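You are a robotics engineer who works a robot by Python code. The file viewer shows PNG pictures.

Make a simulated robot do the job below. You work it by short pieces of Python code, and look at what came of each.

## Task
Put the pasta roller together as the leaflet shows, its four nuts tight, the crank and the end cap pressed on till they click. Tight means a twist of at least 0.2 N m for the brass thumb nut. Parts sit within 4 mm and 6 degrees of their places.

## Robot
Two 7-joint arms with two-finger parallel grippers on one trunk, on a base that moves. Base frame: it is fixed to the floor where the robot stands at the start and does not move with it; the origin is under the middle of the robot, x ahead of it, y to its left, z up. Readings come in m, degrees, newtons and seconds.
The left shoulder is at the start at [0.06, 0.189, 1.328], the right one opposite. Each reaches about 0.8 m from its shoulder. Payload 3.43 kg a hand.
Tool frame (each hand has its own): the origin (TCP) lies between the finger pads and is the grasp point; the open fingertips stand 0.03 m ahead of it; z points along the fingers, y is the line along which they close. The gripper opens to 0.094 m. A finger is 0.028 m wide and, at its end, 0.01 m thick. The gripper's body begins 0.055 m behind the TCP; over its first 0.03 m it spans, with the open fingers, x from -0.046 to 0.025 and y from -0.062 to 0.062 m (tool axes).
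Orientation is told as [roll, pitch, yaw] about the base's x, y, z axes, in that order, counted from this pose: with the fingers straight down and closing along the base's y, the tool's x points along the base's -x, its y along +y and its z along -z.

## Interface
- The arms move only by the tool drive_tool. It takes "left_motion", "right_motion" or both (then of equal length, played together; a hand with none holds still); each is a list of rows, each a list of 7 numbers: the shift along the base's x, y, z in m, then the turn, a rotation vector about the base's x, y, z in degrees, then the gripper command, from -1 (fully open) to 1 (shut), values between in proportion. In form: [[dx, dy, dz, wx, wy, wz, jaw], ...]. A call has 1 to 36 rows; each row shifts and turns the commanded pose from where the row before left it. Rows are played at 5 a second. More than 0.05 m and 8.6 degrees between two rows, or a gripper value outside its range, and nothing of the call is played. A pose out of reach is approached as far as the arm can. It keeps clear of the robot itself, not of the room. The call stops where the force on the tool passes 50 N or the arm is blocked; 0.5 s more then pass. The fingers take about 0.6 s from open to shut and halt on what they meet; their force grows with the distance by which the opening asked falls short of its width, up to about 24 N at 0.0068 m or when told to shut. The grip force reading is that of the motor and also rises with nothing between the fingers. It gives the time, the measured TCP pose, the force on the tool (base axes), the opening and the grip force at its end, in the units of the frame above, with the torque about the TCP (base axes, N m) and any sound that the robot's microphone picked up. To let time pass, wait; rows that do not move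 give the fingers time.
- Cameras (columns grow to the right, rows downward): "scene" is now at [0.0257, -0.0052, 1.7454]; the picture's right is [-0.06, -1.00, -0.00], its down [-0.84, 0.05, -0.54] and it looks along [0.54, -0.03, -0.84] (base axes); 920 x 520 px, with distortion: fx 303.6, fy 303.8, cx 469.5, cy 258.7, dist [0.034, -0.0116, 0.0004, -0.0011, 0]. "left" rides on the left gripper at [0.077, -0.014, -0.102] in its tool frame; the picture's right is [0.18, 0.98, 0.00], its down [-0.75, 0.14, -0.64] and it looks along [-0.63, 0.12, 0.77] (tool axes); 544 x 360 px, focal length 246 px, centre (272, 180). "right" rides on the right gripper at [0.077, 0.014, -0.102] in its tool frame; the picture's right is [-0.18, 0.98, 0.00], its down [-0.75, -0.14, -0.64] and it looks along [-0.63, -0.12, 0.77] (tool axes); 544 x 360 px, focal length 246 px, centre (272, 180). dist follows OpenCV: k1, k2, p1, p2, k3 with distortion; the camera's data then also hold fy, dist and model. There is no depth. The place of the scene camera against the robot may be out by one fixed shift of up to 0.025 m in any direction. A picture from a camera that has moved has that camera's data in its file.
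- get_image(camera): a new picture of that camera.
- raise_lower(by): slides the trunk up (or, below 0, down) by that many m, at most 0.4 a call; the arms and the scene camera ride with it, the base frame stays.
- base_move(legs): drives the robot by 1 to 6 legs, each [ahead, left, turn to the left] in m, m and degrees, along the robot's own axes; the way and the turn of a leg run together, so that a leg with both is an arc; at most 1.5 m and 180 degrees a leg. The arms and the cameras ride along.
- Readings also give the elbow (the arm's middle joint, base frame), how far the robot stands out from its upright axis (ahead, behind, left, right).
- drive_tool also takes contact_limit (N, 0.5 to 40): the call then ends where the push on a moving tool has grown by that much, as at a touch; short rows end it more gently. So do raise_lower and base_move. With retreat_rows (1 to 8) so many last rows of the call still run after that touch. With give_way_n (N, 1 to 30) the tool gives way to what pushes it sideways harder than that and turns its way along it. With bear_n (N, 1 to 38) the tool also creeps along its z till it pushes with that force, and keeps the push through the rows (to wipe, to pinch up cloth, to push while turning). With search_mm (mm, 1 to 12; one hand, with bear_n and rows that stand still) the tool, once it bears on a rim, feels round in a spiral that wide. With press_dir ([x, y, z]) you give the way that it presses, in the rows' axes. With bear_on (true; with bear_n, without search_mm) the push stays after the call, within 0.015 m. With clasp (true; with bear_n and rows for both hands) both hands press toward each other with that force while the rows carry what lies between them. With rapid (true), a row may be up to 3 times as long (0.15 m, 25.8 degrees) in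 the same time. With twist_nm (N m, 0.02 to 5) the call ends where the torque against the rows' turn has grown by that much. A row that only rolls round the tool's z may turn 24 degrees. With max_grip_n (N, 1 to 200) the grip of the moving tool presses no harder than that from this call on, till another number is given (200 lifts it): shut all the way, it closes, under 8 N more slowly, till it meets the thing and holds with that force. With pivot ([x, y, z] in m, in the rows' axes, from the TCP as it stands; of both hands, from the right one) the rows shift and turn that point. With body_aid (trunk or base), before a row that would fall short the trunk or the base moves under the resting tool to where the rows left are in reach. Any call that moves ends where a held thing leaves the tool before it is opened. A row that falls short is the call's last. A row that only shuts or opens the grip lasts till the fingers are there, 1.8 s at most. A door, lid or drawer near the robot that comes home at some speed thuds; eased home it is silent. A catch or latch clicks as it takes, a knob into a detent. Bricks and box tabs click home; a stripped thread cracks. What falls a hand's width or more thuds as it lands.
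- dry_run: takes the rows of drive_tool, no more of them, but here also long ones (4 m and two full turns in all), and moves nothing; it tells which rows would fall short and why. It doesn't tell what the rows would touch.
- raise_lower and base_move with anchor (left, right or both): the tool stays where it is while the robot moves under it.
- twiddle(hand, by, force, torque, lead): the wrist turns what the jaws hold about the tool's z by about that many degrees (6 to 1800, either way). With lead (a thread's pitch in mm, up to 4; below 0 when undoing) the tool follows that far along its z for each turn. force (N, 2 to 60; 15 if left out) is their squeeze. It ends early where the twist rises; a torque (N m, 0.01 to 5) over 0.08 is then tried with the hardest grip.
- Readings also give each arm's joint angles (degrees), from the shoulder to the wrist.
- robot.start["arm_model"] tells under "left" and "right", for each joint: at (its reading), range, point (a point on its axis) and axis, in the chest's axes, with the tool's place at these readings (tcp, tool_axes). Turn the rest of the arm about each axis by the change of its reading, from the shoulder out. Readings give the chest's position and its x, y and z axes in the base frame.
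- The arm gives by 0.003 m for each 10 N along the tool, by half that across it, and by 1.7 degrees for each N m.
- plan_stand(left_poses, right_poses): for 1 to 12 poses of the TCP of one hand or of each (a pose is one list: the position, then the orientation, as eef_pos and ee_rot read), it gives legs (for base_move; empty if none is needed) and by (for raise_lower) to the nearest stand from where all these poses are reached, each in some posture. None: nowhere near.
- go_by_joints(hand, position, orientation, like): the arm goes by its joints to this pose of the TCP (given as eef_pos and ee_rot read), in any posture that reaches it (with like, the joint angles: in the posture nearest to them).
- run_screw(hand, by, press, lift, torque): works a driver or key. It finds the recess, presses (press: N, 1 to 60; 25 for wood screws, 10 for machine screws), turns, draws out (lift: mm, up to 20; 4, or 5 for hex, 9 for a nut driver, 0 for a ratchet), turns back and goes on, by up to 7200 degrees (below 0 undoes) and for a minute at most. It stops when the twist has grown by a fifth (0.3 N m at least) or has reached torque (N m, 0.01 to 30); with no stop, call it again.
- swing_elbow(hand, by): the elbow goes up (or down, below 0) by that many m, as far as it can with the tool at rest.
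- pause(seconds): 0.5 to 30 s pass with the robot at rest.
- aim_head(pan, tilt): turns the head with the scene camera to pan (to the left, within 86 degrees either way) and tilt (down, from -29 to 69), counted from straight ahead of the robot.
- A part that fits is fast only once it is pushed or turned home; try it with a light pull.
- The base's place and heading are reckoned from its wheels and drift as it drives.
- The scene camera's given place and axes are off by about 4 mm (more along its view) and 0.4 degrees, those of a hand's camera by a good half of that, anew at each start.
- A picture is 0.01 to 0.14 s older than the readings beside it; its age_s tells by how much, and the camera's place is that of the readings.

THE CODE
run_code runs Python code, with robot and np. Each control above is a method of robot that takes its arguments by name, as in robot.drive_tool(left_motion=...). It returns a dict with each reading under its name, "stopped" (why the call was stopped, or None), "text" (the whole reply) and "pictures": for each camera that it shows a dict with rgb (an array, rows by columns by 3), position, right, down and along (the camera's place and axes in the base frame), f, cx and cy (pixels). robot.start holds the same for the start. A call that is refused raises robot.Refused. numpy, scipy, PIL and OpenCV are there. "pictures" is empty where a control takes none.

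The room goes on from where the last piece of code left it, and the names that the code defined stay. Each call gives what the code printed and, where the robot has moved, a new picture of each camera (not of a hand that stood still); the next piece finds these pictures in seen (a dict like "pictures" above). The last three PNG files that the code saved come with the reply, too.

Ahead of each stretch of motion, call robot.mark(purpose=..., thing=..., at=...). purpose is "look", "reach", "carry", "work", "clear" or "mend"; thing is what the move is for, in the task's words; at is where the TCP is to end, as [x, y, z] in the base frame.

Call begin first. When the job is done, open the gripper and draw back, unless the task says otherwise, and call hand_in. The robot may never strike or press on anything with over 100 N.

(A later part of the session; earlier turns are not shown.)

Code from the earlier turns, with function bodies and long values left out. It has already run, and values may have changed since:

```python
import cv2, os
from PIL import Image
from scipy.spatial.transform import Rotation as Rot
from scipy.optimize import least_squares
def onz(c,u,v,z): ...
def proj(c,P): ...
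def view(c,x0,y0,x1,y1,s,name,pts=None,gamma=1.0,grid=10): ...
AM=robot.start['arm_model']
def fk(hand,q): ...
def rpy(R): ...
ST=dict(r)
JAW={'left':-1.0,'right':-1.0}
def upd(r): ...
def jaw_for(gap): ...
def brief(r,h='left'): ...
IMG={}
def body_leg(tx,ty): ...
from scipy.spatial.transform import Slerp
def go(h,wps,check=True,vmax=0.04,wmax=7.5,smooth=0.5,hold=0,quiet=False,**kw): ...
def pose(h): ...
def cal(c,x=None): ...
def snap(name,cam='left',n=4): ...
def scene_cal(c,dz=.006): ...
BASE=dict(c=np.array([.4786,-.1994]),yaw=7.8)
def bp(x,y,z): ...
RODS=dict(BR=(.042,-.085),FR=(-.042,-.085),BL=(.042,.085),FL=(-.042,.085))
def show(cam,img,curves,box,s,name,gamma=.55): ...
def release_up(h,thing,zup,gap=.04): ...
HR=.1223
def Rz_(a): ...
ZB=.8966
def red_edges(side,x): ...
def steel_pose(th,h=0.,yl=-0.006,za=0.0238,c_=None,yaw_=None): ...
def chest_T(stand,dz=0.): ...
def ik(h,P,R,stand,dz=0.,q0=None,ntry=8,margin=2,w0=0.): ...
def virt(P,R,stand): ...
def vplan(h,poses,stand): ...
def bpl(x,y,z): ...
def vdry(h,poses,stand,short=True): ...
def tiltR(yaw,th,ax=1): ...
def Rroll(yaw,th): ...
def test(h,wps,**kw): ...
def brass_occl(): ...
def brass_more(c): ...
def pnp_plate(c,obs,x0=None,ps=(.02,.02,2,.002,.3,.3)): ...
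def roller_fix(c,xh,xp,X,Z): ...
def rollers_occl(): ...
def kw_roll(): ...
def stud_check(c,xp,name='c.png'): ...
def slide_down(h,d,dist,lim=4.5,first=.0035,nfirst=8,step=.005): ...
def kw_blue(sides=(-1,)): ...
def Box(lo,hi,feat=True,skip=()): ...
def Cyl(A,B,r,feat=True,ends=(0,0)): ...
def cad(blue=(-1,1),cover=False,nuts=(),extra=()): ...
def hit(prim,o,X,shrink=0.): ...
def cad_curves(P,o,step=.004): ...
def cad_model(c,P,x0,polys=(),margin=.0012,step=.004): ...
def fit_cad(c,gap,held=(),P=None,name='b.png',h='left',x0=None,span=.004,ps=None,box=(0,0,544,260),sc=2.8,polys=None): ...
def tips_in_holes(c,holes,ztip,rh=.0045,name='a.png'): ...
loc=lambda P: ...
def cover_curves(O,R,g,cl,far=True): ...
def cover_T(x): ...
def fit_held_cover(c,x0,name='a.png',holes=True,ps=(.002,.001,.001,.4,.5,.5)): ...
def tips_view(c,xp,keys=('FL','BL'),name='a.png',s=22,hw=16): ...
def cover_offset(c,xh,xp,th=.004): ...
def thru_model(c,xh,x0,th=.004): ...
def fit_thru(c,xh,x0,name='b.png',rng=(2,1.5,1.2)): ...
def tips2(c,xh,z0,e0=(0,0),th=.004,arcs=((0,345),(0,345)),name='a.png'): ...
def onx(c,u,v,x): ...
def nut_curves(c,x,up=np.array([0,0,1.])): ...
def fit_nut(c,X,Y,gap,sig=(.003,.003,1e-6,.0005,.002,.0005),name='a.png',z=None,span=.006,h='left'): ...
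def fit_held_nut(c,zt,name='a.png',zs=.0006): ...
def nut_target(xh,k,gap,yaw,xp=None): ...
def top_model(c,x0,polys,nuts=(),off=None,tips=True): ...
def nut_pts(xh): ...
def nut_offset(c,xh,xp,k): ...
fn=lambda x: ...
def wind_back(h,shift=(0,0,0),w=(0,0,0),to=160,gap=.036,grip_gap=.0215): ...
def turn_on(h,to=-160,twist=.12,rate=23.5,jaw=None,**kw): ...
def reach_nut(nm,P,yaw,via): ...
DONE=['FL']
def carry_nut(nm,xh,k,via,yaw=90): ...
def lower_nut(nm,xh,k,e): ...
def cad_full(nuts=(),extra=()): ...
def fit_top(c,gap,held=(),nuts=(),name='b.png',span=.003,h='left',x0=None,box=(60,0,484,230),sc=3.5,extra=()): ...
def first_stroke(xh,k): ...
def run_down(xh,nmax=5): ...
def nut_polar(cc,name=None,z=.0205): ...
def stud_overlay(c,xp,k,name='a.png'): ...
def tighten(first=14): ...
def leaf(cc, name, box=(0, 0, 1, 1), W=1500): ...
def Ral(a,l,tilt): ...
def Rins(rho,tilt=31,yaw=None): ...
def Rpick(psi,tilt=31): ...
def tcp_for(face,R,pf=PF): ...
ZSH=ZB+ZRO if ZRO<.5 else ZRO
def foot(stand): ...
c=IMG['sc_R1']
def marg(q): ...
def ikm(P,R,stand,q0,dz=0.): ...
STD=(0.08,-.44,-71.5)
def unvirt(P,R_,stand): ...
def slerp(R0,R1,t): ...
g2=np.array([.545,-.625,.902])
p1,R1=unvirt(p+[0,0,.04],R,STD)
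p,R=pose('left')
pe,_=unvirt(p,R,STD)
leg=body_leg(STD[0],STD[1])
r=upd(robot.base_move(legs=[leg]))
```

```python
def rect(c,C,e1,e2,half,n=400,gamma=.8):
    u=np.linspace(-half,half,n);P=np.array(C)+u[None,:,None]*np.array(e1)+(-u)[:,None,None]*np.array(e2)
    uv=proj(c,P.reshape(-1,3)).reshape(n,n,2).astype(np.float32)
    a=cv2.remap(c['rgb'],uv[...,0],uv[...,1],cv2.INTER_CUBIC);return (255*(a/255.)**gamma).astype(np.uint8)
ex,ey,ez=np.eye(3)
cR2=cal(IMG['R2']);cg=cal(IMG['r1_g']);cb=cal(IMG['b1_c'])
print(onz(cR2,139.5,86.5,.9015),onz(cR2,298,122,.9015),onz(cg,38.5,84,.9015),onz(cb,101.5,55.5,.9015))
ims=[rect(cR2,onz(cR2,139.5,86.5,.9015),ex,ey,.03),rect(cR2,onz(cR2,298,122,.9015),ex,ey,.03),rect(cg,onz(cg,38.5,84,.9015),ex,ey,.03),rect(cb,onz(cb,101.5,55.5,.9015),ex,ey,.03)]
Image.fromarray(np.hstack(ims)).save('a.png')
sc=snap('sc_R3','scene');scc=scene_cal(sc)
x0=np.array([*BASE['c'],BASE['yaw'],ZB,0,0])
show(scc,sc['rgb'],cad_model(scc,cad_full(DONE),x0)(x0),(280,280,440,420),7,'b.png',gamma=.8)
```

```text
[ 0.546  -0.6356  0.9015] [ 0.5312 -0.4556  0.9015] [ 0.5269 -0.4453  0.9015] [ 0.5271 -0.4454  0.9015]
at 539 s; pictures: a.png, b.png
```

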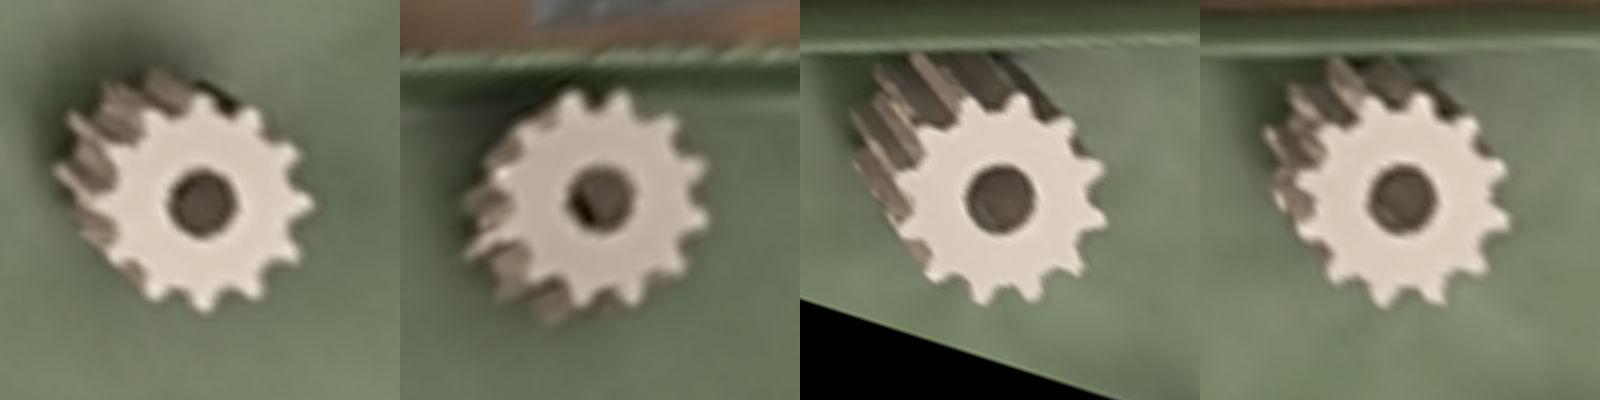

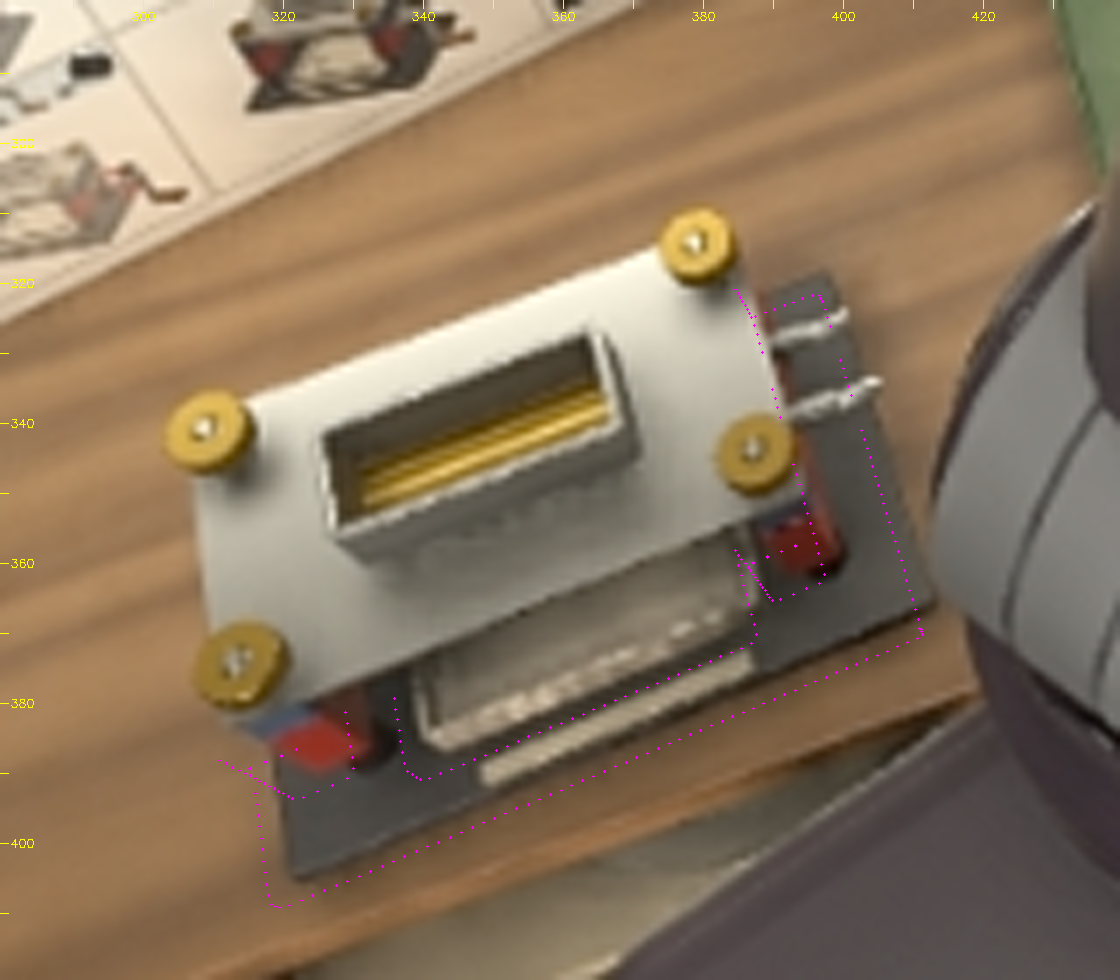

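```python
print(RODS,HR)
uv={'BL':(308.6,340.6),'BR':(378.7,314.3),'FR':(387,344),'FL':(313,374.6)}
W={k:onz(scc,*v,ZB+HR) for k,v in uv.items()}
f=lambda x:np.concatenate([(Rz_(x[2])[:2,:2]@np.array(RODS[k])+x[:2]-W[k][:2]) for k in W])*1000
s=least_squares(f,[.48,-.2,7]);print(s.x,s.fun.round(1))
BASE_L=dict(BASE);BASE['c']=s.x[:2].copy();BASE['yaw']=float(s.x[2])
# tray parts: from R-stand odometry through the plate frame
def fromR(p):
    l=Rz_(-7.06)[:2,:2]@(np.array(p[:2])-[.4792,-.2012]);return bp(l[0],l[1],p[2])
G2=fromR([.546,-.6356,.9015]);G1=fromR([.531,-.452,.9015]);print(G1,G2)
def phase(c,C,ex_=ex,ey_=ey,r=(.0140,.0155),n=12):
    t=np.radians(np.arange(0,360,2.));v=0
    for rr in np.linspace(*r,4):
        q=proj(c,np.array(C)+rr*(np.cos(t)[:,None]*ex_+np.sin(t)[:,None]*ey_)).astype(np.float32)
        v=v+cv2.remap(c['rgb'].astype(np.float32).mean(2),q[None,:,0],q[None,:,1],cv2.INTER_LINEAR)[0]
    z=(v*np.exp(1j*n*t)).sum();return np.degrees(np.angle(z))/n
print('phase g2',phase(cR2,onz(cR2,139.5,86.5,.9015)),'g1',phase(cg,onz(cg,38.5,84,.9015)),phase(cb,onz(cb,101.5,55.5,.9015)))
def stand_now(): return tuple(ST['robot x, y, heading'])
def fkw(q,h='left'):
    O=np.array(ST['chest position']);Rc=Rz_(stand_now()[2]);p,R,pts=fk(h,q);return O+Rc@p,Rc@R,O+pts@Rc.T
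def jpath(q0,q1,n=9):
    for t in np.linspace(0,1,n):
        p,R,pts=fkw(np.array(q0)*(1-t)+np.array(q1)*t);cam=p+R@np.array([.0734,-.0136,-.0995])
        print('  ',round(t,2),'tcp',p.round(3),'z',R[:,2].round(2),'cam',cam.round(3),'wrist',pts[5].round(3),'elbow',pts[3].round(2))
print(ST['chest position'])
Rp=Rpick(75);Ph=tcp_for(G2+[0,0,.055],Rp);e,q=ikm(Ph,Rp,stand_now(),[57,50,50,80,90,30,0]);print(e,q.round(0))
jpath(ST['left_joint angles'],q)
```

```text
{'BR': (0.042, -0.085), 'FR': (-0.042, -0.085), 'BL': (0.042, 0.085), 'FL': (-0.042, 0.085)} 0.1223
[ 0.4819 -0.1988  7.7628] [-1.  -0.2 -0.4  0.4  0.2  0.1  1.3 -0.2]
[ 0.5367 -0.4489  0.9015] [ 0.554  -0.6323  0.9015]
phase g2 0.5153987754715756 g1 -11.298509730436132 -11.638536008738763
[0.0847, -0.4489, 1.3294]
0.0003131844894228913 [58. 39. 49. 89. 84. 31.  5.]
   0.0 tcp [ 0.524 -0.744  1.089] z [-0. -0. -1.] cam [ 0.562 -0.679  1.188] wrist [ 0.524 -0.743  1.294] elbow [ 0.43 -0.62  1.52]
   0.12 tcp [ 0.523 -0.722  1.071] z [-0.1  -0.02 -0.99] cam [ 0.541 -0.646  1.167] wrist [ 0.544 -0.718  1.275] elbow [ 0.44 -0.61  1.51]
   0.25 tcp [ 0.522 -0.704  1.055] z [-0.19 -0.07 -0.98] cam [ 0.516 -0.627  1.152] wrist [ 0.56  -0.69   1.255] elbow [ 0.46 -0.6   1.49]
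   0.38 tcp [ 0.522 -0.689  1.04 ] z [-0.25 -0.13 -0.96] cam [ 0.495 -0.622  1.141] wrist [ 0.573 -0.662  1.237] elbow [ 0.48 -0.59  1.48]
   0.5 tcp [ 0.524 -0.676  1.027] z [-0.28 -0.21 -0.94] cam [ 0.484 -0.628  1.135] wrist [ 0.582 -0.632  1.219] elbow [ 0.49 -0.58  1.47]
   0.62 tcp [ 0.529 -0.663  1.015] z [-0.28 -0.3  -0.91] cam [ 0.486 -0.638  1.129] wrist [ 0.587 -0.602  1.202] elbow [ 0.51 -0.56  1.46]
   0.75 tcp [ 0.536 -0.65   1.003] z [-0.26 -0.38 -0.89] cam [ 0.503 -0.646  1.123] wrist [ 0.589 -0.572  1.185] elbow [ 0.52 -0.54  1.45]
   0.88 tcp [ 0.545 -0.635  0.991] z [-0.21 -0.45 -0.87] cam [ 0.531 -0.645  1.114] wrist [ 0.587 -0.543  1.169] elbow [ 0.53 -0.52  1.43]
   1.0 tcp [ 0.554 -0.616  0.978] z [-0.13 -0.5  -0.86] cam [ 0.565 -0.631  1.102] wrist [ 0.582 -0.514  1.154] elbow [ 0.54 -0.5   1.42]
at 539 s; pictures: none, as the robot has not moved
```

```python
def goj(h,P,R,q0,quiet=False):
    e,q=ikm(P,R,stand_now(),q0,dz=ST['chest position'][2]-1.3275);assert e<1,e
    r=upd(robot.go_by_joints(hand=h,position=[float(v) for v in P],orientation=[float(v) for v in rpy(R)],like=[float(v) for v in q]))
    if not quiet: brief(r,h)
    return r
Rp=Rpick(76);Ph=tcp_for(G2+[0,0,.045],Rp)
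robot.mark(purpose='reach',thing='gear',at=[float(v) for v in tcp_for(G2,Rp)])
r=goj('left',Ph,Rp,[58,39,49,89,84,31,5])
c=snap('g2_a');view(c,0,0,544,360,2.4,'a.png',gamma=.8,grid=20,pts=proj(c,G2))
```

```text
stop: None | t 541.7 | pos [0.5571, -0.6193, 0.9671] rot [0.0, 31.1, 76.5] F [0.5, -0.4, 0.0] T [-0.02, -0.01, 0.02] gap 0.0466 gf 0.1 q [57.9, 39.0, 52.3, 85.7, 84.8, 31.3, 5.9]
at 542 s; pictures: scene, left, a.png
```

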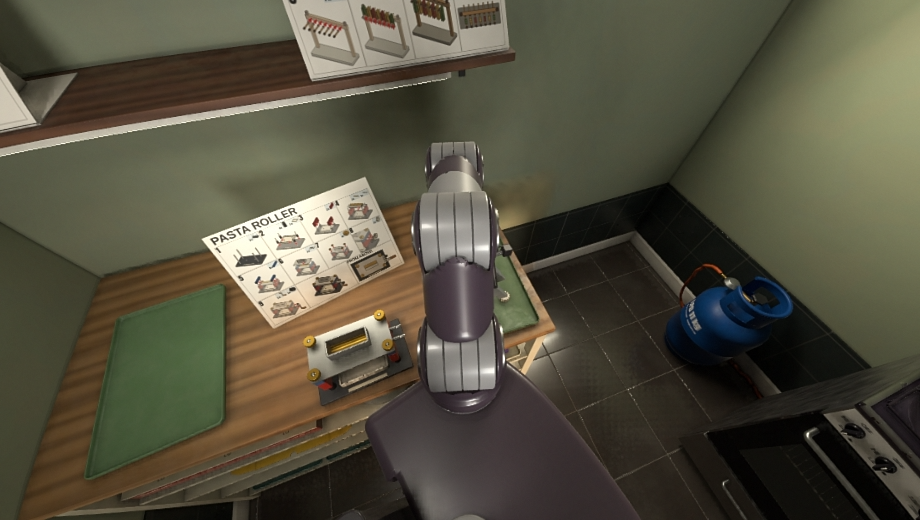

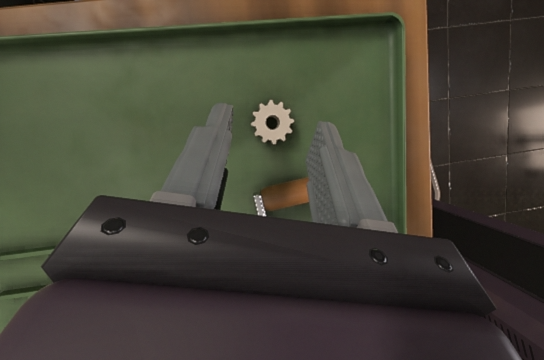

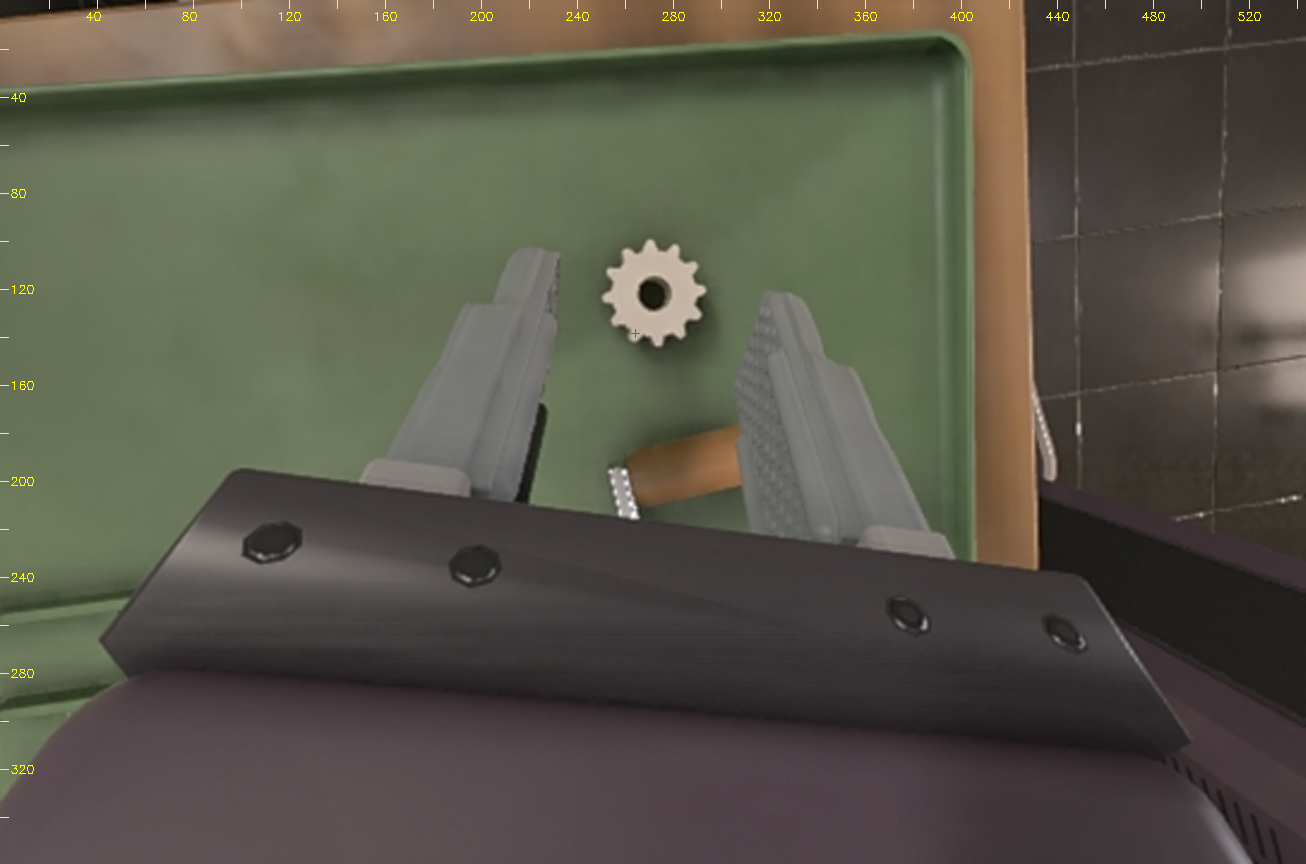

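```python
from scipy import ndimage as ndi
def gear_meas(c,C,e1,e2,name='a.png',half=.024,n=480,thr=None):
    a=rect(c,C,e1,e2,half,n,gamma=1.).astype(float);v=a[...,0]   # red channel: cream against green
    u=np.linspace(-half,half,n);X,Y=np.meshgrid(u,-u);rr=np.hypot(X,Y)
    hi=np.median(v[(rr>.008)&(rr<.011)]);lo=np.median(v[(rr>.020)&(rr<.023)]);t=thr or (hi+lo)/2
    lab,_=ndi.label(v>t);k=np.bincount(lab[(rr>.008)&(rr<.011)]).argmax();m=lab==k;f=ndi.binary_fill_holes(m);b=f&~m
    cx,cy=X[f].mean(),Y[f].mean();px=(2*half/(n-1))
    z=((X[f]-cx)+1j*(Y[f]-cy));ph=np.degrees(np.angle(((z/abs(z))**12)[abs(z)>.013].sum()))/12
    ang=(np.degrees(np.angle(z))-ph+15)//30%12;tips=[abs(z)[ang==i].max() for i in range(12)]
    print('centre',np.round([cx*1e3,cy*1e3],2),'bore',np.round([X[b].mean()*1e3,Y[b].mean()*1e3],2),'bore d',round(2e3*np.sqrt(b.sum()/np.pi)*px,2),'r_eq',round(1e3*np.sqrt(f.sum()/np.pi)*px,2),'tip',round(1e3*np.median(tips),2),'phase',round(ph,2))
    o=a.astype(np.uint8).copy();o[m^ndi.binary_erosion(m)]=(255,0,255);Image.fromarray(o).resize((900,900)).save(name)
    return np.array(C)+cx*np.array(e1)+cy*np.array(e2),ph
G2m,ph2=gear_meas(c,onz(c,272,122,.9015),ex,ey);print(G2m,G2m-G2,c['position'])
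# tray floor / rim check
print(onz(c,404,100,.897),onz(c,200,26,.897))
```

```text
centre [-0.16 -0.08] bore [-0.11 -0.05] bore d 10.56 r_eq 14.38 tip 16.07 phase 0.27
[ 0.547  -0.6438  0.9015] [-0.007  -0.0115  0.    ] [ 0.567  -0.6329  1.0881]
[ 0.4403 -0.6535  0.897 ] [ 0.5921 -0.7129  0.897 ]
at 542 s; pictures: a.png
```

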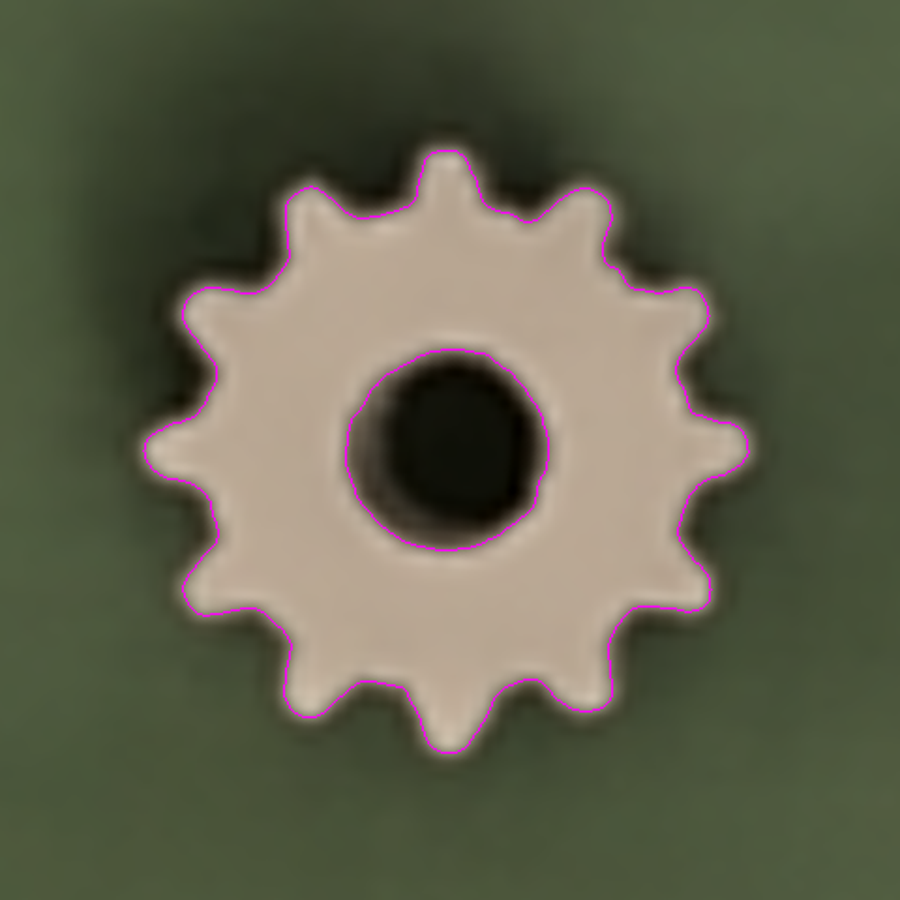

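```python
def gear_out(C,ph,e1=ex,e2=ey,rt=.0163,rr=.013,teeth=range(12)):
    out=[]
    for k in teeth:
        a=np.radians(ph+30*k);u=np.cos(a)*e1+np.sin(a)*e2;w=-np.sin(a)*e1+np.cos(a)*e2
        out.append(np.array(C)+np.array([rr*u-.0019*w,(rr+rt)/2*u-.00145*w,rt*u-.0009*w,rt*u+.0009*w,(rr+rt)/2*u+.00145*w,rr*u+.0019*w]))
    return out
ims=[]
for cc,uvv,ph in((cg,(38.5,84),-11.3),(cb,(101.5,55.5),-11.6),(cR2,(139.5,86.5),.5)):
    C=onz(cc,*uvv,.8995);cv=[]
    for k in range(12):
        a=np.radians(ph+30*k);u=np.array([np.cos(a),np.sin(a),0])
        if u@(cc['position']-C)>.02: cv.append(np.array([C+.0163*u-[0,0,t] for t in(0,.012,.014,.016)]))
    x,y=uvv;w=36 if cc is cg else 26;show(cc,cc['rgb'],cv,(x-w+4,y-w,x+w+4,y+w),560/(2*w),'a.png',gamma=.7);ims.append(np.array(Image.open('a.png').resize((560,560))))
Image.fromarray(np.hstack(ims)).save('a.png')
```

```text
at 542 s; pictures: a.png
```

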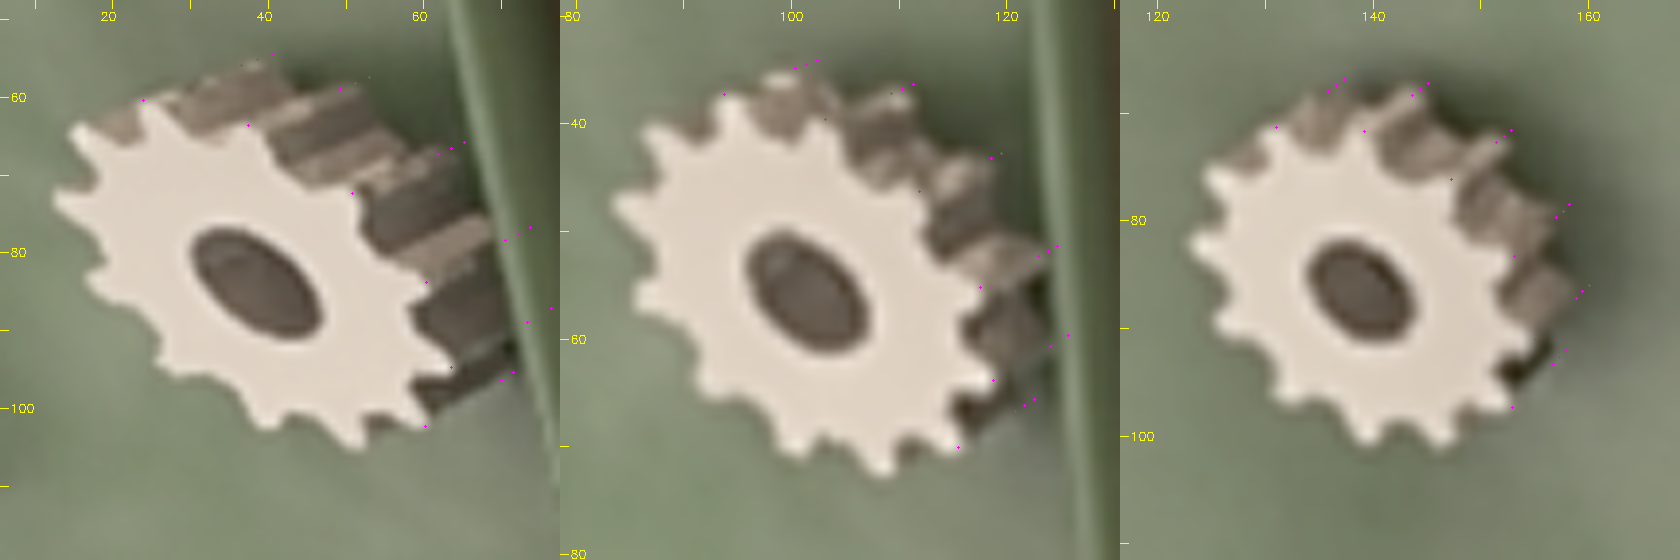

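```python
G2m=onz(c,*proj(c,G2m),.8995);print(G2m)
def lvec(psi): return np.array([np.cos(np.radians(psi)),np.sin(np.radians(psi)),0])
psi=75.3;Rp=Rpick(psi);Pp=tcp_for(G2m+[0,0,.001]-.001*lvec(psi),Rp)
robot.mark(purpose='reach',thing='gear',at=[float(v) for v in Pp])
r=go('left',[(Pp+[0,0,.022],Rp,jaw_for(.044),.012),(Pp,Rp,jaw_for(.044),.007)],contact_limit=5)
print(Pp,pose('left')[0]-Pp)
c=snap('g2_b');Gb,ph=gear_meas(c,G2m,ex,ey,half=.021);print(Gb,'tool',c['R'].T@(Gb-c['tcp']))
view(c,160,50,400,230,5,'b.png',gamma=.8)
```

```text
[ 0.5467 -0.6439  0.8995]
stop: None | t 544.1 | pos [0.5491, -0.6329, 0.9227] rot [-0.1, 31.0, 75.0] F [0.5, -0.3, -0.6] T [-0.01, -0.01, -0.03] gap 0.0437 gf 0.0 q [54.9, 47.2, 54.8, 76.8, 89.3, 31.0, 2.2]
   > left joints allow a turn about the tool's z of: [200.0, -190.0]
[ 0.5498 -0.6321  0.9206] [-0.0001  0.0004  0.0017]
centre [-1.39 -0.02] bore [0.98 0.39] bore d 10.45 r_eq 13.49 tip 15.25 phase -0.68
[ 0.5454 -0.6439  0.8995] tool [-0.0005  0.0011  0.0262]
at 544 s; pictures: scene, left, a.png, b.png
```

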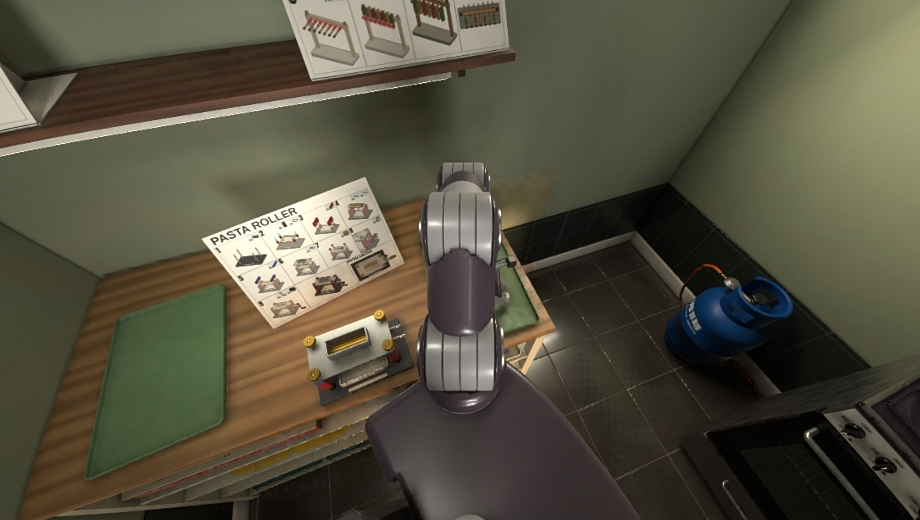

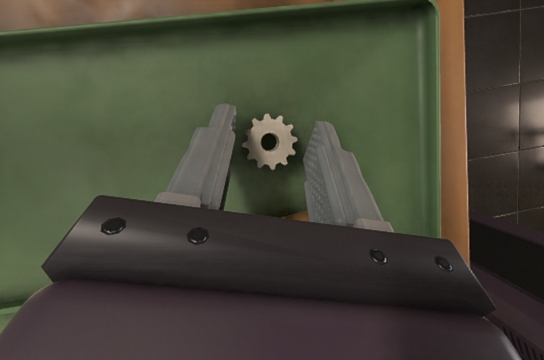

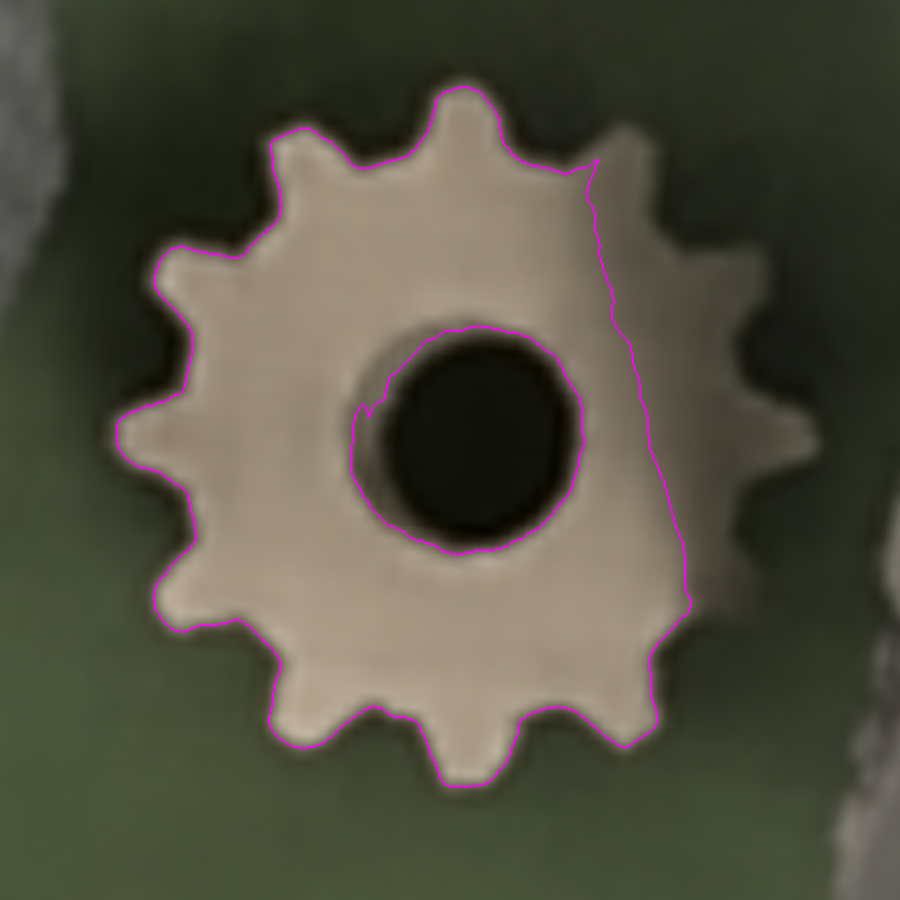

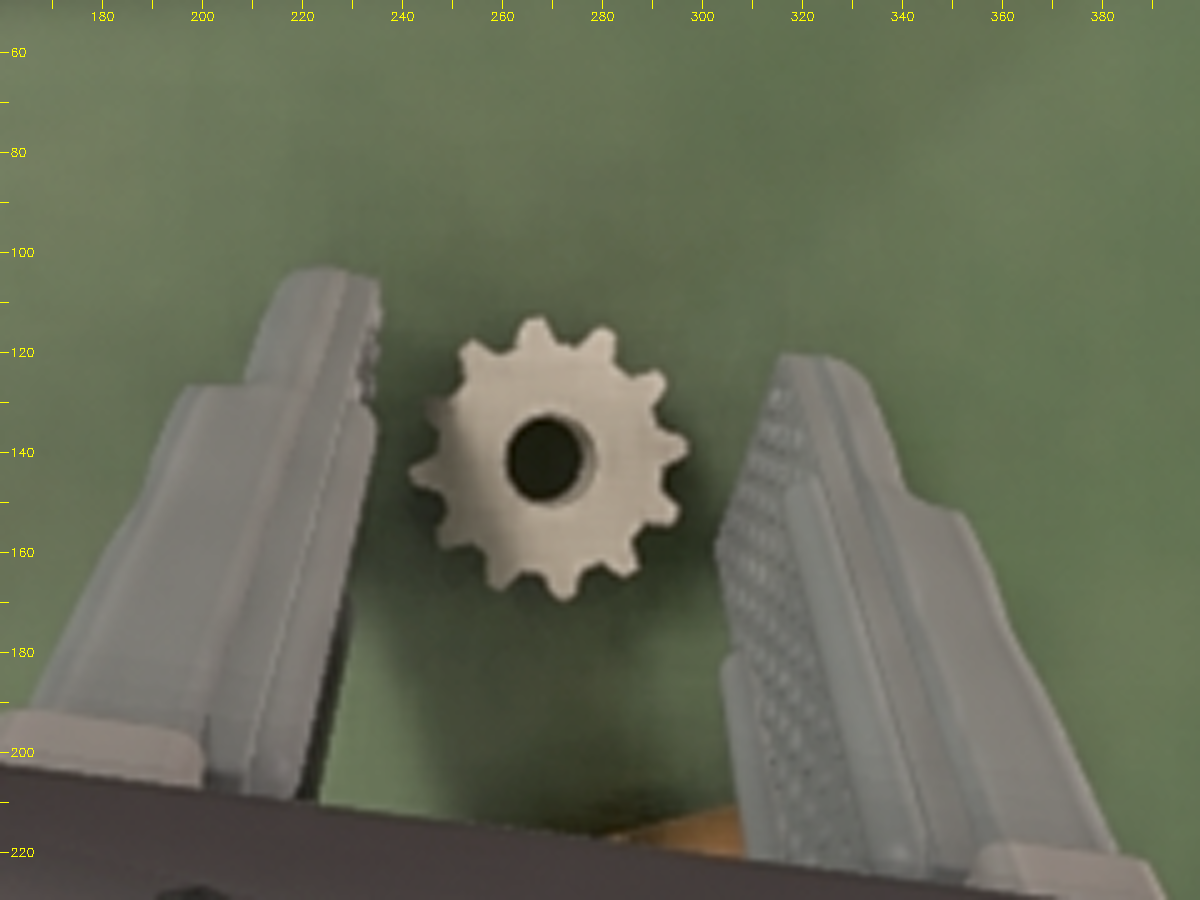

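```python
r=upd(robot.drive_tool(left_motion=[[0,0,-.0018,0,0,0,JAW['left']],[0,0,0,0,0,0,1]],max_grip_n=200));JAW['left']=1;brief(r,'left')
c0=snap('g2_c')
if .026<r['left_finger_gap']<.034:
    p,R=pose('left');robot.mark(purpose='carry',thing='gear',at=[float(v) for v in tcp_for(bp(-.015,-.11,ZSH),Rins(70))])
    r=go('left',[(p+[0,0,.065],R,None)],vmax=.025)
c=snap('g2_d');view(c0,190,70,350,210,5,'a.png',gamma=.8);view(c,190,70,350,210,5,'b.png',gamma=.8)
```

```text
stop: None | t 545.7 | pos [0.5509, -0.6322, 0.9201] rot [-0.1, 30.9, 75.0] F [-0.1, 0.4, 2.6] T [0.0, 0.0, -0.03] gap 0.0279 gf 23.5 q [54.9, 47.7, 54.4, 76.5, 89.1, 30.9, 2.6]
   > left joints allow a turn about the tool's z of: [200.0, -190.0]
stop: None | t 546.9 | pos [0.5502, -0.6339, 0.9837] rot [-0.1, 30.9, 75.0] F [-0.1, 0.8, -0.4] T [-0.01, -0.01, 0.02] gap 0.0279 gf 24.1 q [54.8, 35.4, 52.2, 88.3, 84.6, 31.1, 7.8]
   > left joints allow a turn about the tool's z of: [210.0, -180.0]
at 547 s; pictures: scene, left, a.png, b.png
```

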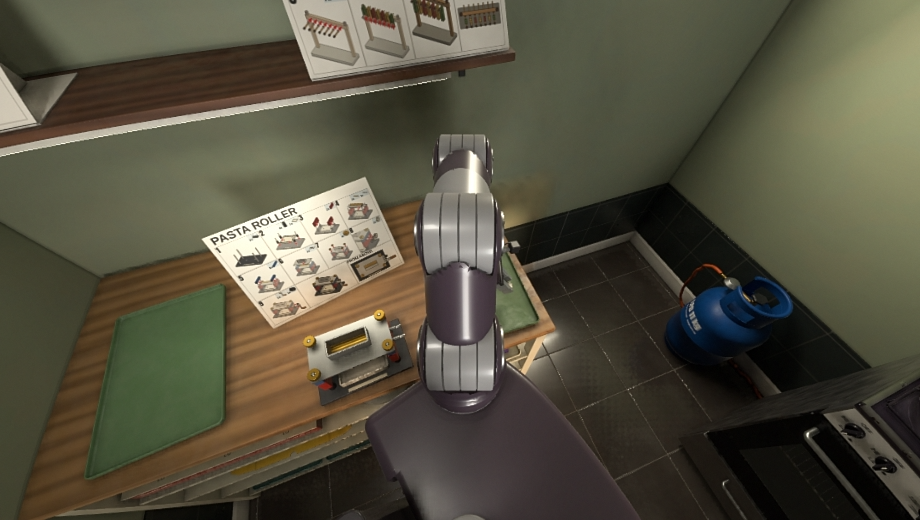

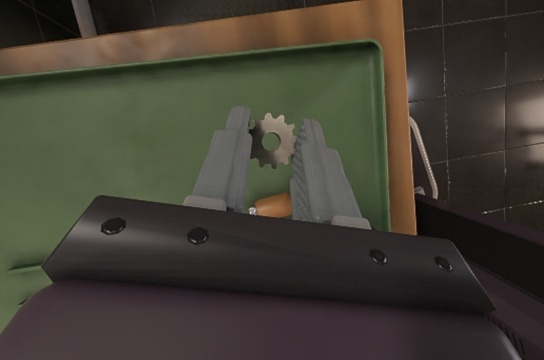

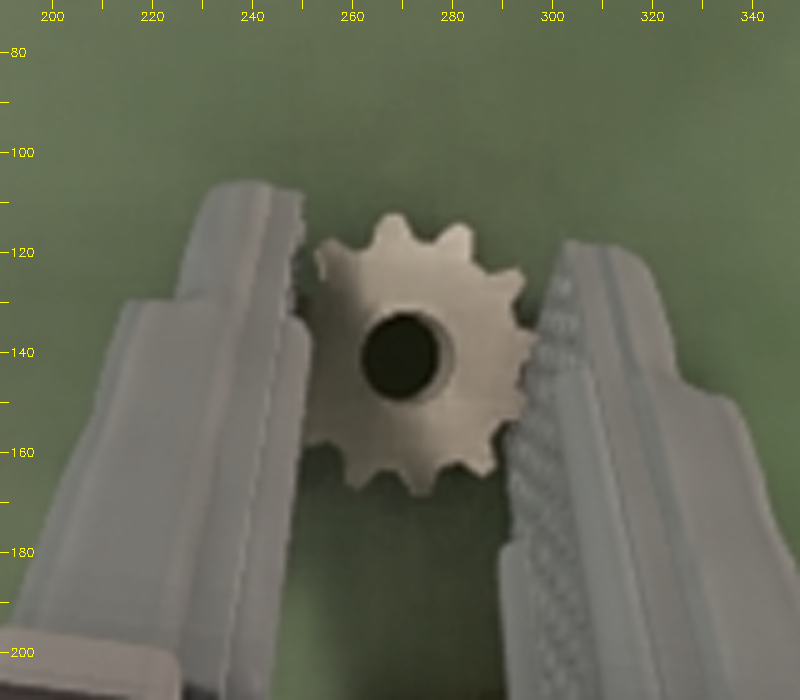

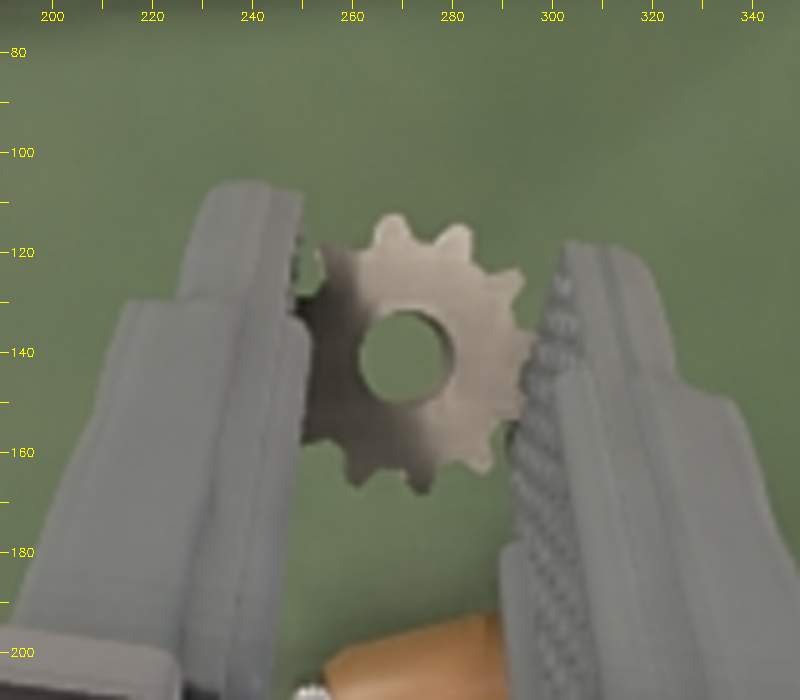

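```python
BASE['c']=np.array([.478,-.209]);BASE['yaw']=7.2
Gw=onz(c0,271,140.7,.8995);GT=c0['R'].T@(Gw-c0['tcp']);GA=c0['R'].T@np.array([0,0,-1.]);print('gear face in tool',GT,'axis',GA,np.degrees(np.arctan2(-GA[0],GA[2])))
Ri=Rins(70);Pa=tcp_for(bp(-.015,-.172,ZSH+.002),Ri,GT)
e,q=ikm(Pa,Ri,stand_now(),[63,86,12,81,135,-80,-73],dz=ST['chest position'][2]-1.3275);print(Pa,e,q.round(0))
jpath(ST['left_joint angles'],q,11)
# lowest points of hand on the way
BODY=np.array([[x,y,z] for x in(-.046,.025) for y in(-.062,.062) for z in(-.055,-.085)]+[[x,y,z] for x in(.06,.10) for y in(-.04,.02) for z in(-.09,-.125)]+[[x,y,.03] for x in(-.014,.014) for y in(-.026,.026)])
def low(q0,q1,n=11):
    o=[]
    for t in np.linspace(0,1,n):
        p,R,_=fkw(np.array(q0)*(1-t)+np.array(q1)*t);B=p+BODY@R.T;o.append((round(B[:,2].min(),3),round(B[:,1].max(),3)))
    return o
print(low(ST['left_joint angles'],q))
```

```text
gear face in tool [-0.0002 -0.0001  0.0247] axis [-0.5122  0.0012  0.8589] 30.810365144889357
[ 0.499  -0.4011  0.9775] 0.0003990301233870024 [ 52.  86.  11.  81. 146. -81. -74.]
   0.0 tcp [ 0.55  -0.633  0.985] z [-0.13 -0.5  -0.86] cam [ 0.56  -0.648  1.108] wrist [ 0.578 -0.531  1.161] elbow [ 0.53 -0.52  1.43]
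   0.1 tcp [ 0.579 -0.606  0.957] z [-0.03 -0.35 -0.94] cam [ 0.575 -0.641  1.076] wrist [ 0.586 -0.535  1.149] elbow [ 0.54 -0.52  1.42]
   0.2 tcp [ 0.601 -0.573  0.935] z [ 0.03 -0.17 -0.99] cam [ 0.586 -0.629  1.045] wrist [ 0.594 -0.539  1.137] elbow [ 0.54 -0.52  1.4 ]
   0.3 tcp [ 0.613 -0.537  0.919] z [ 0.06  0.03 -1.  ] cam [ 0.594 -0.613  1.015] wrist [ 0.601 -0.543  1.123] elbow [ 0.55 -0.53  1.39]
   0.4 tcp [ 0.615 -0.501  0.91 ] z [ 0.04  0.22 -0.97] cam [ 0.595 -0.594  0.99 ] wrist [ 0.606 -0.546  1.109] elbow [ 0.56 -0.53  1.38]
   0.5 tcp [ 0.609 -0.467  0.907] z [-0.01  0.4  -0.91] cam [ 0.591 -0.573  0.969] wrist [ 0.611 -0.55   1.095] elbow [ 0.57 -0.53  1.36]
   0.6 tcp [ 0.594 -0.437  0.911] z [-0.1   0.56 -0.82] cam [ 0.581 -0.553  0.954] wrist [ 0.615 -0.552  1.079] elbow [ 0.57 -0.54  1.35]
   0.7 tcp [ 0.573 -0.414  0.921] z [-0.22  0.69 -0.69] cam [ 0.565 -0.536  0.947] wrist [ 0.617 -0.555  1.063] elbow [ 0.57 -0.54  1.33]
   0.8 tcp [ 0.548 -0.4    0.936] z [-0.34  0.77 -0.54] cam [ 0.546 -0.524  0.945] wrist [ 0.619 -0.557  1.047] elbow [ 0.58 -0.54  1.32]
   0.9 tcp [ 0.522 -0.395  0.955] z [-0.47  0.8  -0.37] cam [ 0.525 -0.519  0.951] wrist [ 0.619 -0.559  1.03 ] elbow [ 0.58 -0.54  1.3 ]
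   1.0 tcp [ 0.497 -0.399  0.978] z [-0.59  0.79 -0.18] cam [ 0.506 -0.522  0.961] wrist [ 0.618 -0.561  1.014] elbow [ 0.58 -0.55  1.28]
[(np.float64(0.952), np.float64(-0.536)), (np.float64(0.922), np.float64(-0.518)), (np.float64(0.901), np.float64(-0.496)), (np.float64(0.887), np.float64(-0.474)), (np.float64(0.876), np.float64(-0.448)), (np.float64(0.87), np.float64(-0.427)), (np.float64(0.871), np.float64(-0.401)), (np.float64(0.88), np.float64(-0.377)), (np.float64(0.895), np.float64(-0.364)), (np.float64(0.913), np.float64(-0.361)), (np.float64(0.922), np.float64(-0.365))]
at 547 s; pictures: none, as the robot has not moved
```

```python
def dzn(): return ST['chest position'][2]-1.3275
def wrist_path(q0,q1,P0,R0,P1,R1,arc=.01,n=41,bulge=(0,0,0)):
    """TCP on a gentle arc, the wrist joints linear: returns dense poses and joints"""
    q0=np.array(q0,float);q1=np.array(q1,float);out=[];qs=[];q=q0.copy()
    pa,Ra,_=fkw(q0);pb,Rb,_=fkw(q1)
    for t in np.linspace(0,1,n):
        ql=q0*(1-t)+q1*t;Pt=pa*(1-t)+pb*t+4*t*(1-t)*(np.array([0,0,arc])+bulge)
        def f(x):
            p,_,_=fkw(np.r_[x,ql[4:]]);return np.r_[(p-Pt)*1000,(x-ql[:4])*[.02,.02,.2,.02]]
        x=least_squares(f,q[:4]).x;q=np.r_[x,ql[4:]];p,R,_=fkw(q)
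        dP=(P0-pa)*(1-t)+(P1-pb)*t;dR=Rot.from_rotvec(Rot.from_matrix(R0@Ra.T).as_rotvec()*(1-t)+Rot.from_matrix(R1@Rb.T).as_rotvec()*t).as_matrix()
        out.append((p+dP,dR@R));qs.append(q)
    return out,np.array(qs)
def dense_rows(poses,j0,j1=None,vmax=.04,wmax=7.5,nmin=4,jt=(0,1)):
    P=np.array([p for p,_ in poses]);Rs=Rot.from_matrix([r for _,r in poses]);j1=j0 if j1 is None else j1
    d=np.maximum(np.linalg.norm(np.diff(P,axis=0),axis=1)/vmax,np.degrees((Rs[1:]*Rs[:-1].inv()).magnitude())/wmax)+1e-6;T=np.r_[0,np.cumsum(d)]
    n=max(nmin,int(np.ceil(T[-1]+2)));w=np.ones(n);w[[0,-1]]=.3;w[[1,-2]]=.7;t=np.r_[0,np.cumsum(w)];t=np.clip(t/t[-1]*T[-1],0,T[-1])
    Pk=np.stack([np.interp(t,T,P[:,k]) for k in range(3)],1);Rk=Slerp(T,Rs)(t)
    J=np.interp(t/T[-1],jt,[j0,j1])
    return [[*map(float,Pk[i+1]-Pk[i]),*map(float,(Rk[i+1]*Rk[i].inv()).as_rotvec(degrees=True)),float(J[i+1])] for i in range(n)]
p,R=pose('left');path,qs=wrist_path(ST['left_joint angles'],q,p,R,Pa,Ri,arc=.012)
for i in range(0,41,5):
    B=path[i][0]+BODY@path[i][1].T;print(path[i][0].round(3),path[i][1][:,2].round(2),qs[i].round(0),'low',B[:,2].min().round(3),'ymax',B[:,1].max().round(3))
rows=dense_rows(path,1);print(len(rows));print(robot.dry_run(left_motion=rows)['text'])
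```

```text
[ 0.551 -0.632  0.984] [-0.13 -0.49 -0.86] [55. 35. 52. 88. 85. 31.  8.] low 0.951 ymax -0.536
[ 0.544 -0.603  0.989] [-0.06 -0.29 -0.96] [51. 33. 47. 99. 92. 17. -2.] low 0.955 ymax -0.516
[ 0.538 -0.574  0.992] [-0.02 -0.05 -1.  ] [ 46.  33.  42. 105. 100.   3. -13.] low 0.961 ymax -0.501
[ 0.531 -0.545  0.993] [ 0.01  0.2  -0.98] [ 41.  37.  37. 108. 108. -11. -23.] low 0.958 ymax -0.485
[ 0.525 -0.517  0.993] [ 0.02  0.45 -0.89] [ 36.  44.  32. 109. 115. -25. -33.] low 0.954 ymax -0.474
[ 0.518 -0.488  0.991] [-0.01  0.68 -0.74] [ 34.  53.  27. 106. 123. -39. -43.] low 0.95 ymax -0.446
[ 0.512 -0.459  0.988] [-0.11  0.83 -0.54] [ 35.  64.  22. 100. 131. -53. -53.] low 0.947 ymax -0.418
[ 0.505 -0.43   0.984] [-0.3   0.89 -0.34] [ 41.  76.  16.  92. 138. -67. -63.] low 0.94 ymax -0.393
[ 0.499 -0.401  0.978] [-0.59  0.79 -0.18] [ 52.  86.  11.  81. 146. -81. -74.] low 0.922 ymax -0.368
20
every row is in reach
at 547 s; pictures: scene
```

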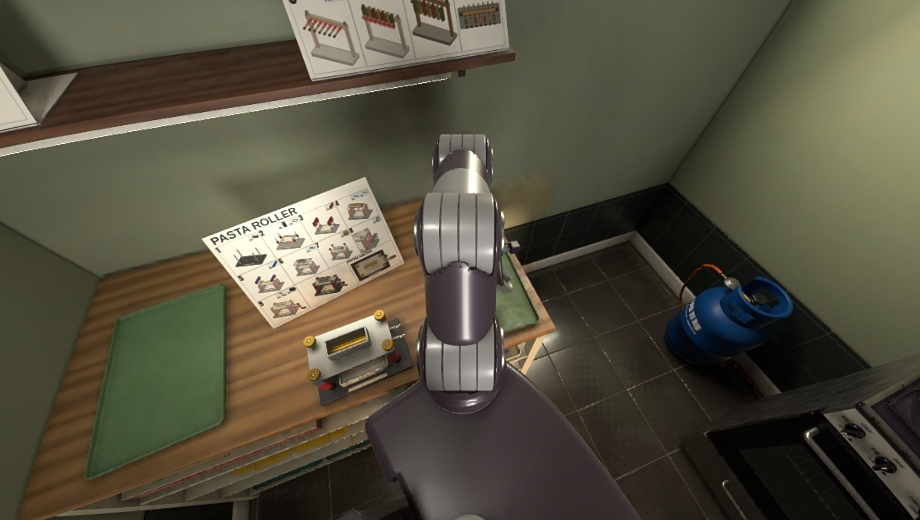

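```python
AX=Rz_(BASE['yaw'])@np.array([0,1.,0])
t=robot.dry_run(left_motion=rows+[[*map(float,AX*.033),0,0,0,1]]*2)['text'];print(t);assert 'every row' in t
robot.mark(purpose='carry',thing='gear',at=[float(v) for v in tcp_for(bp(-.015,-.11,ZSH),Ri,GT)])
r=upd(robot.drive_tool(left_motion=rows));brief(r,'left');print(r['left_elbow'])
c=snap('g2_e');x0=np.array([*BASE['c'],BASE['yaw'],ZB,0,0])
show(c,c['rgb'],cad_model(c,cad_full(DONE),x0)(x0),(100,0,460,240),4,'a.png',gamma=.7)
```

```text
every row is in reach
stop: None | t 551.2 | pos [0.5005, -0.4032, 0.9778] rot [79.1, -16.9, 40.0] F [0.5, -0.3, -0.9] T [0.02, 0.0, -0.02] gap 0.0279 gf 24.6 q [51.6, 94.2, -6.3, 91.4, 146.5, -80.1, -73.2]
   > left joints allow a turn about the tool's z of: [90.0, -240.0]
[0.5847, -0.5502, 1.2866]
code36:10: RuntimeWarning: invalid value encountered in sqrt
  k=r/d;return seg(A,B,n)+r*(k*v+side*np.sqrt(1-k*k)*w)
code127:22: RuntimeWarning: All-NaN slice encountered
  tn=np.nanmax(np.minimum(t1,t2),1);tf=np.nanmin(np.maximum(t1,t2),1)
at 551 s; pictures: scene, left, a.png
```

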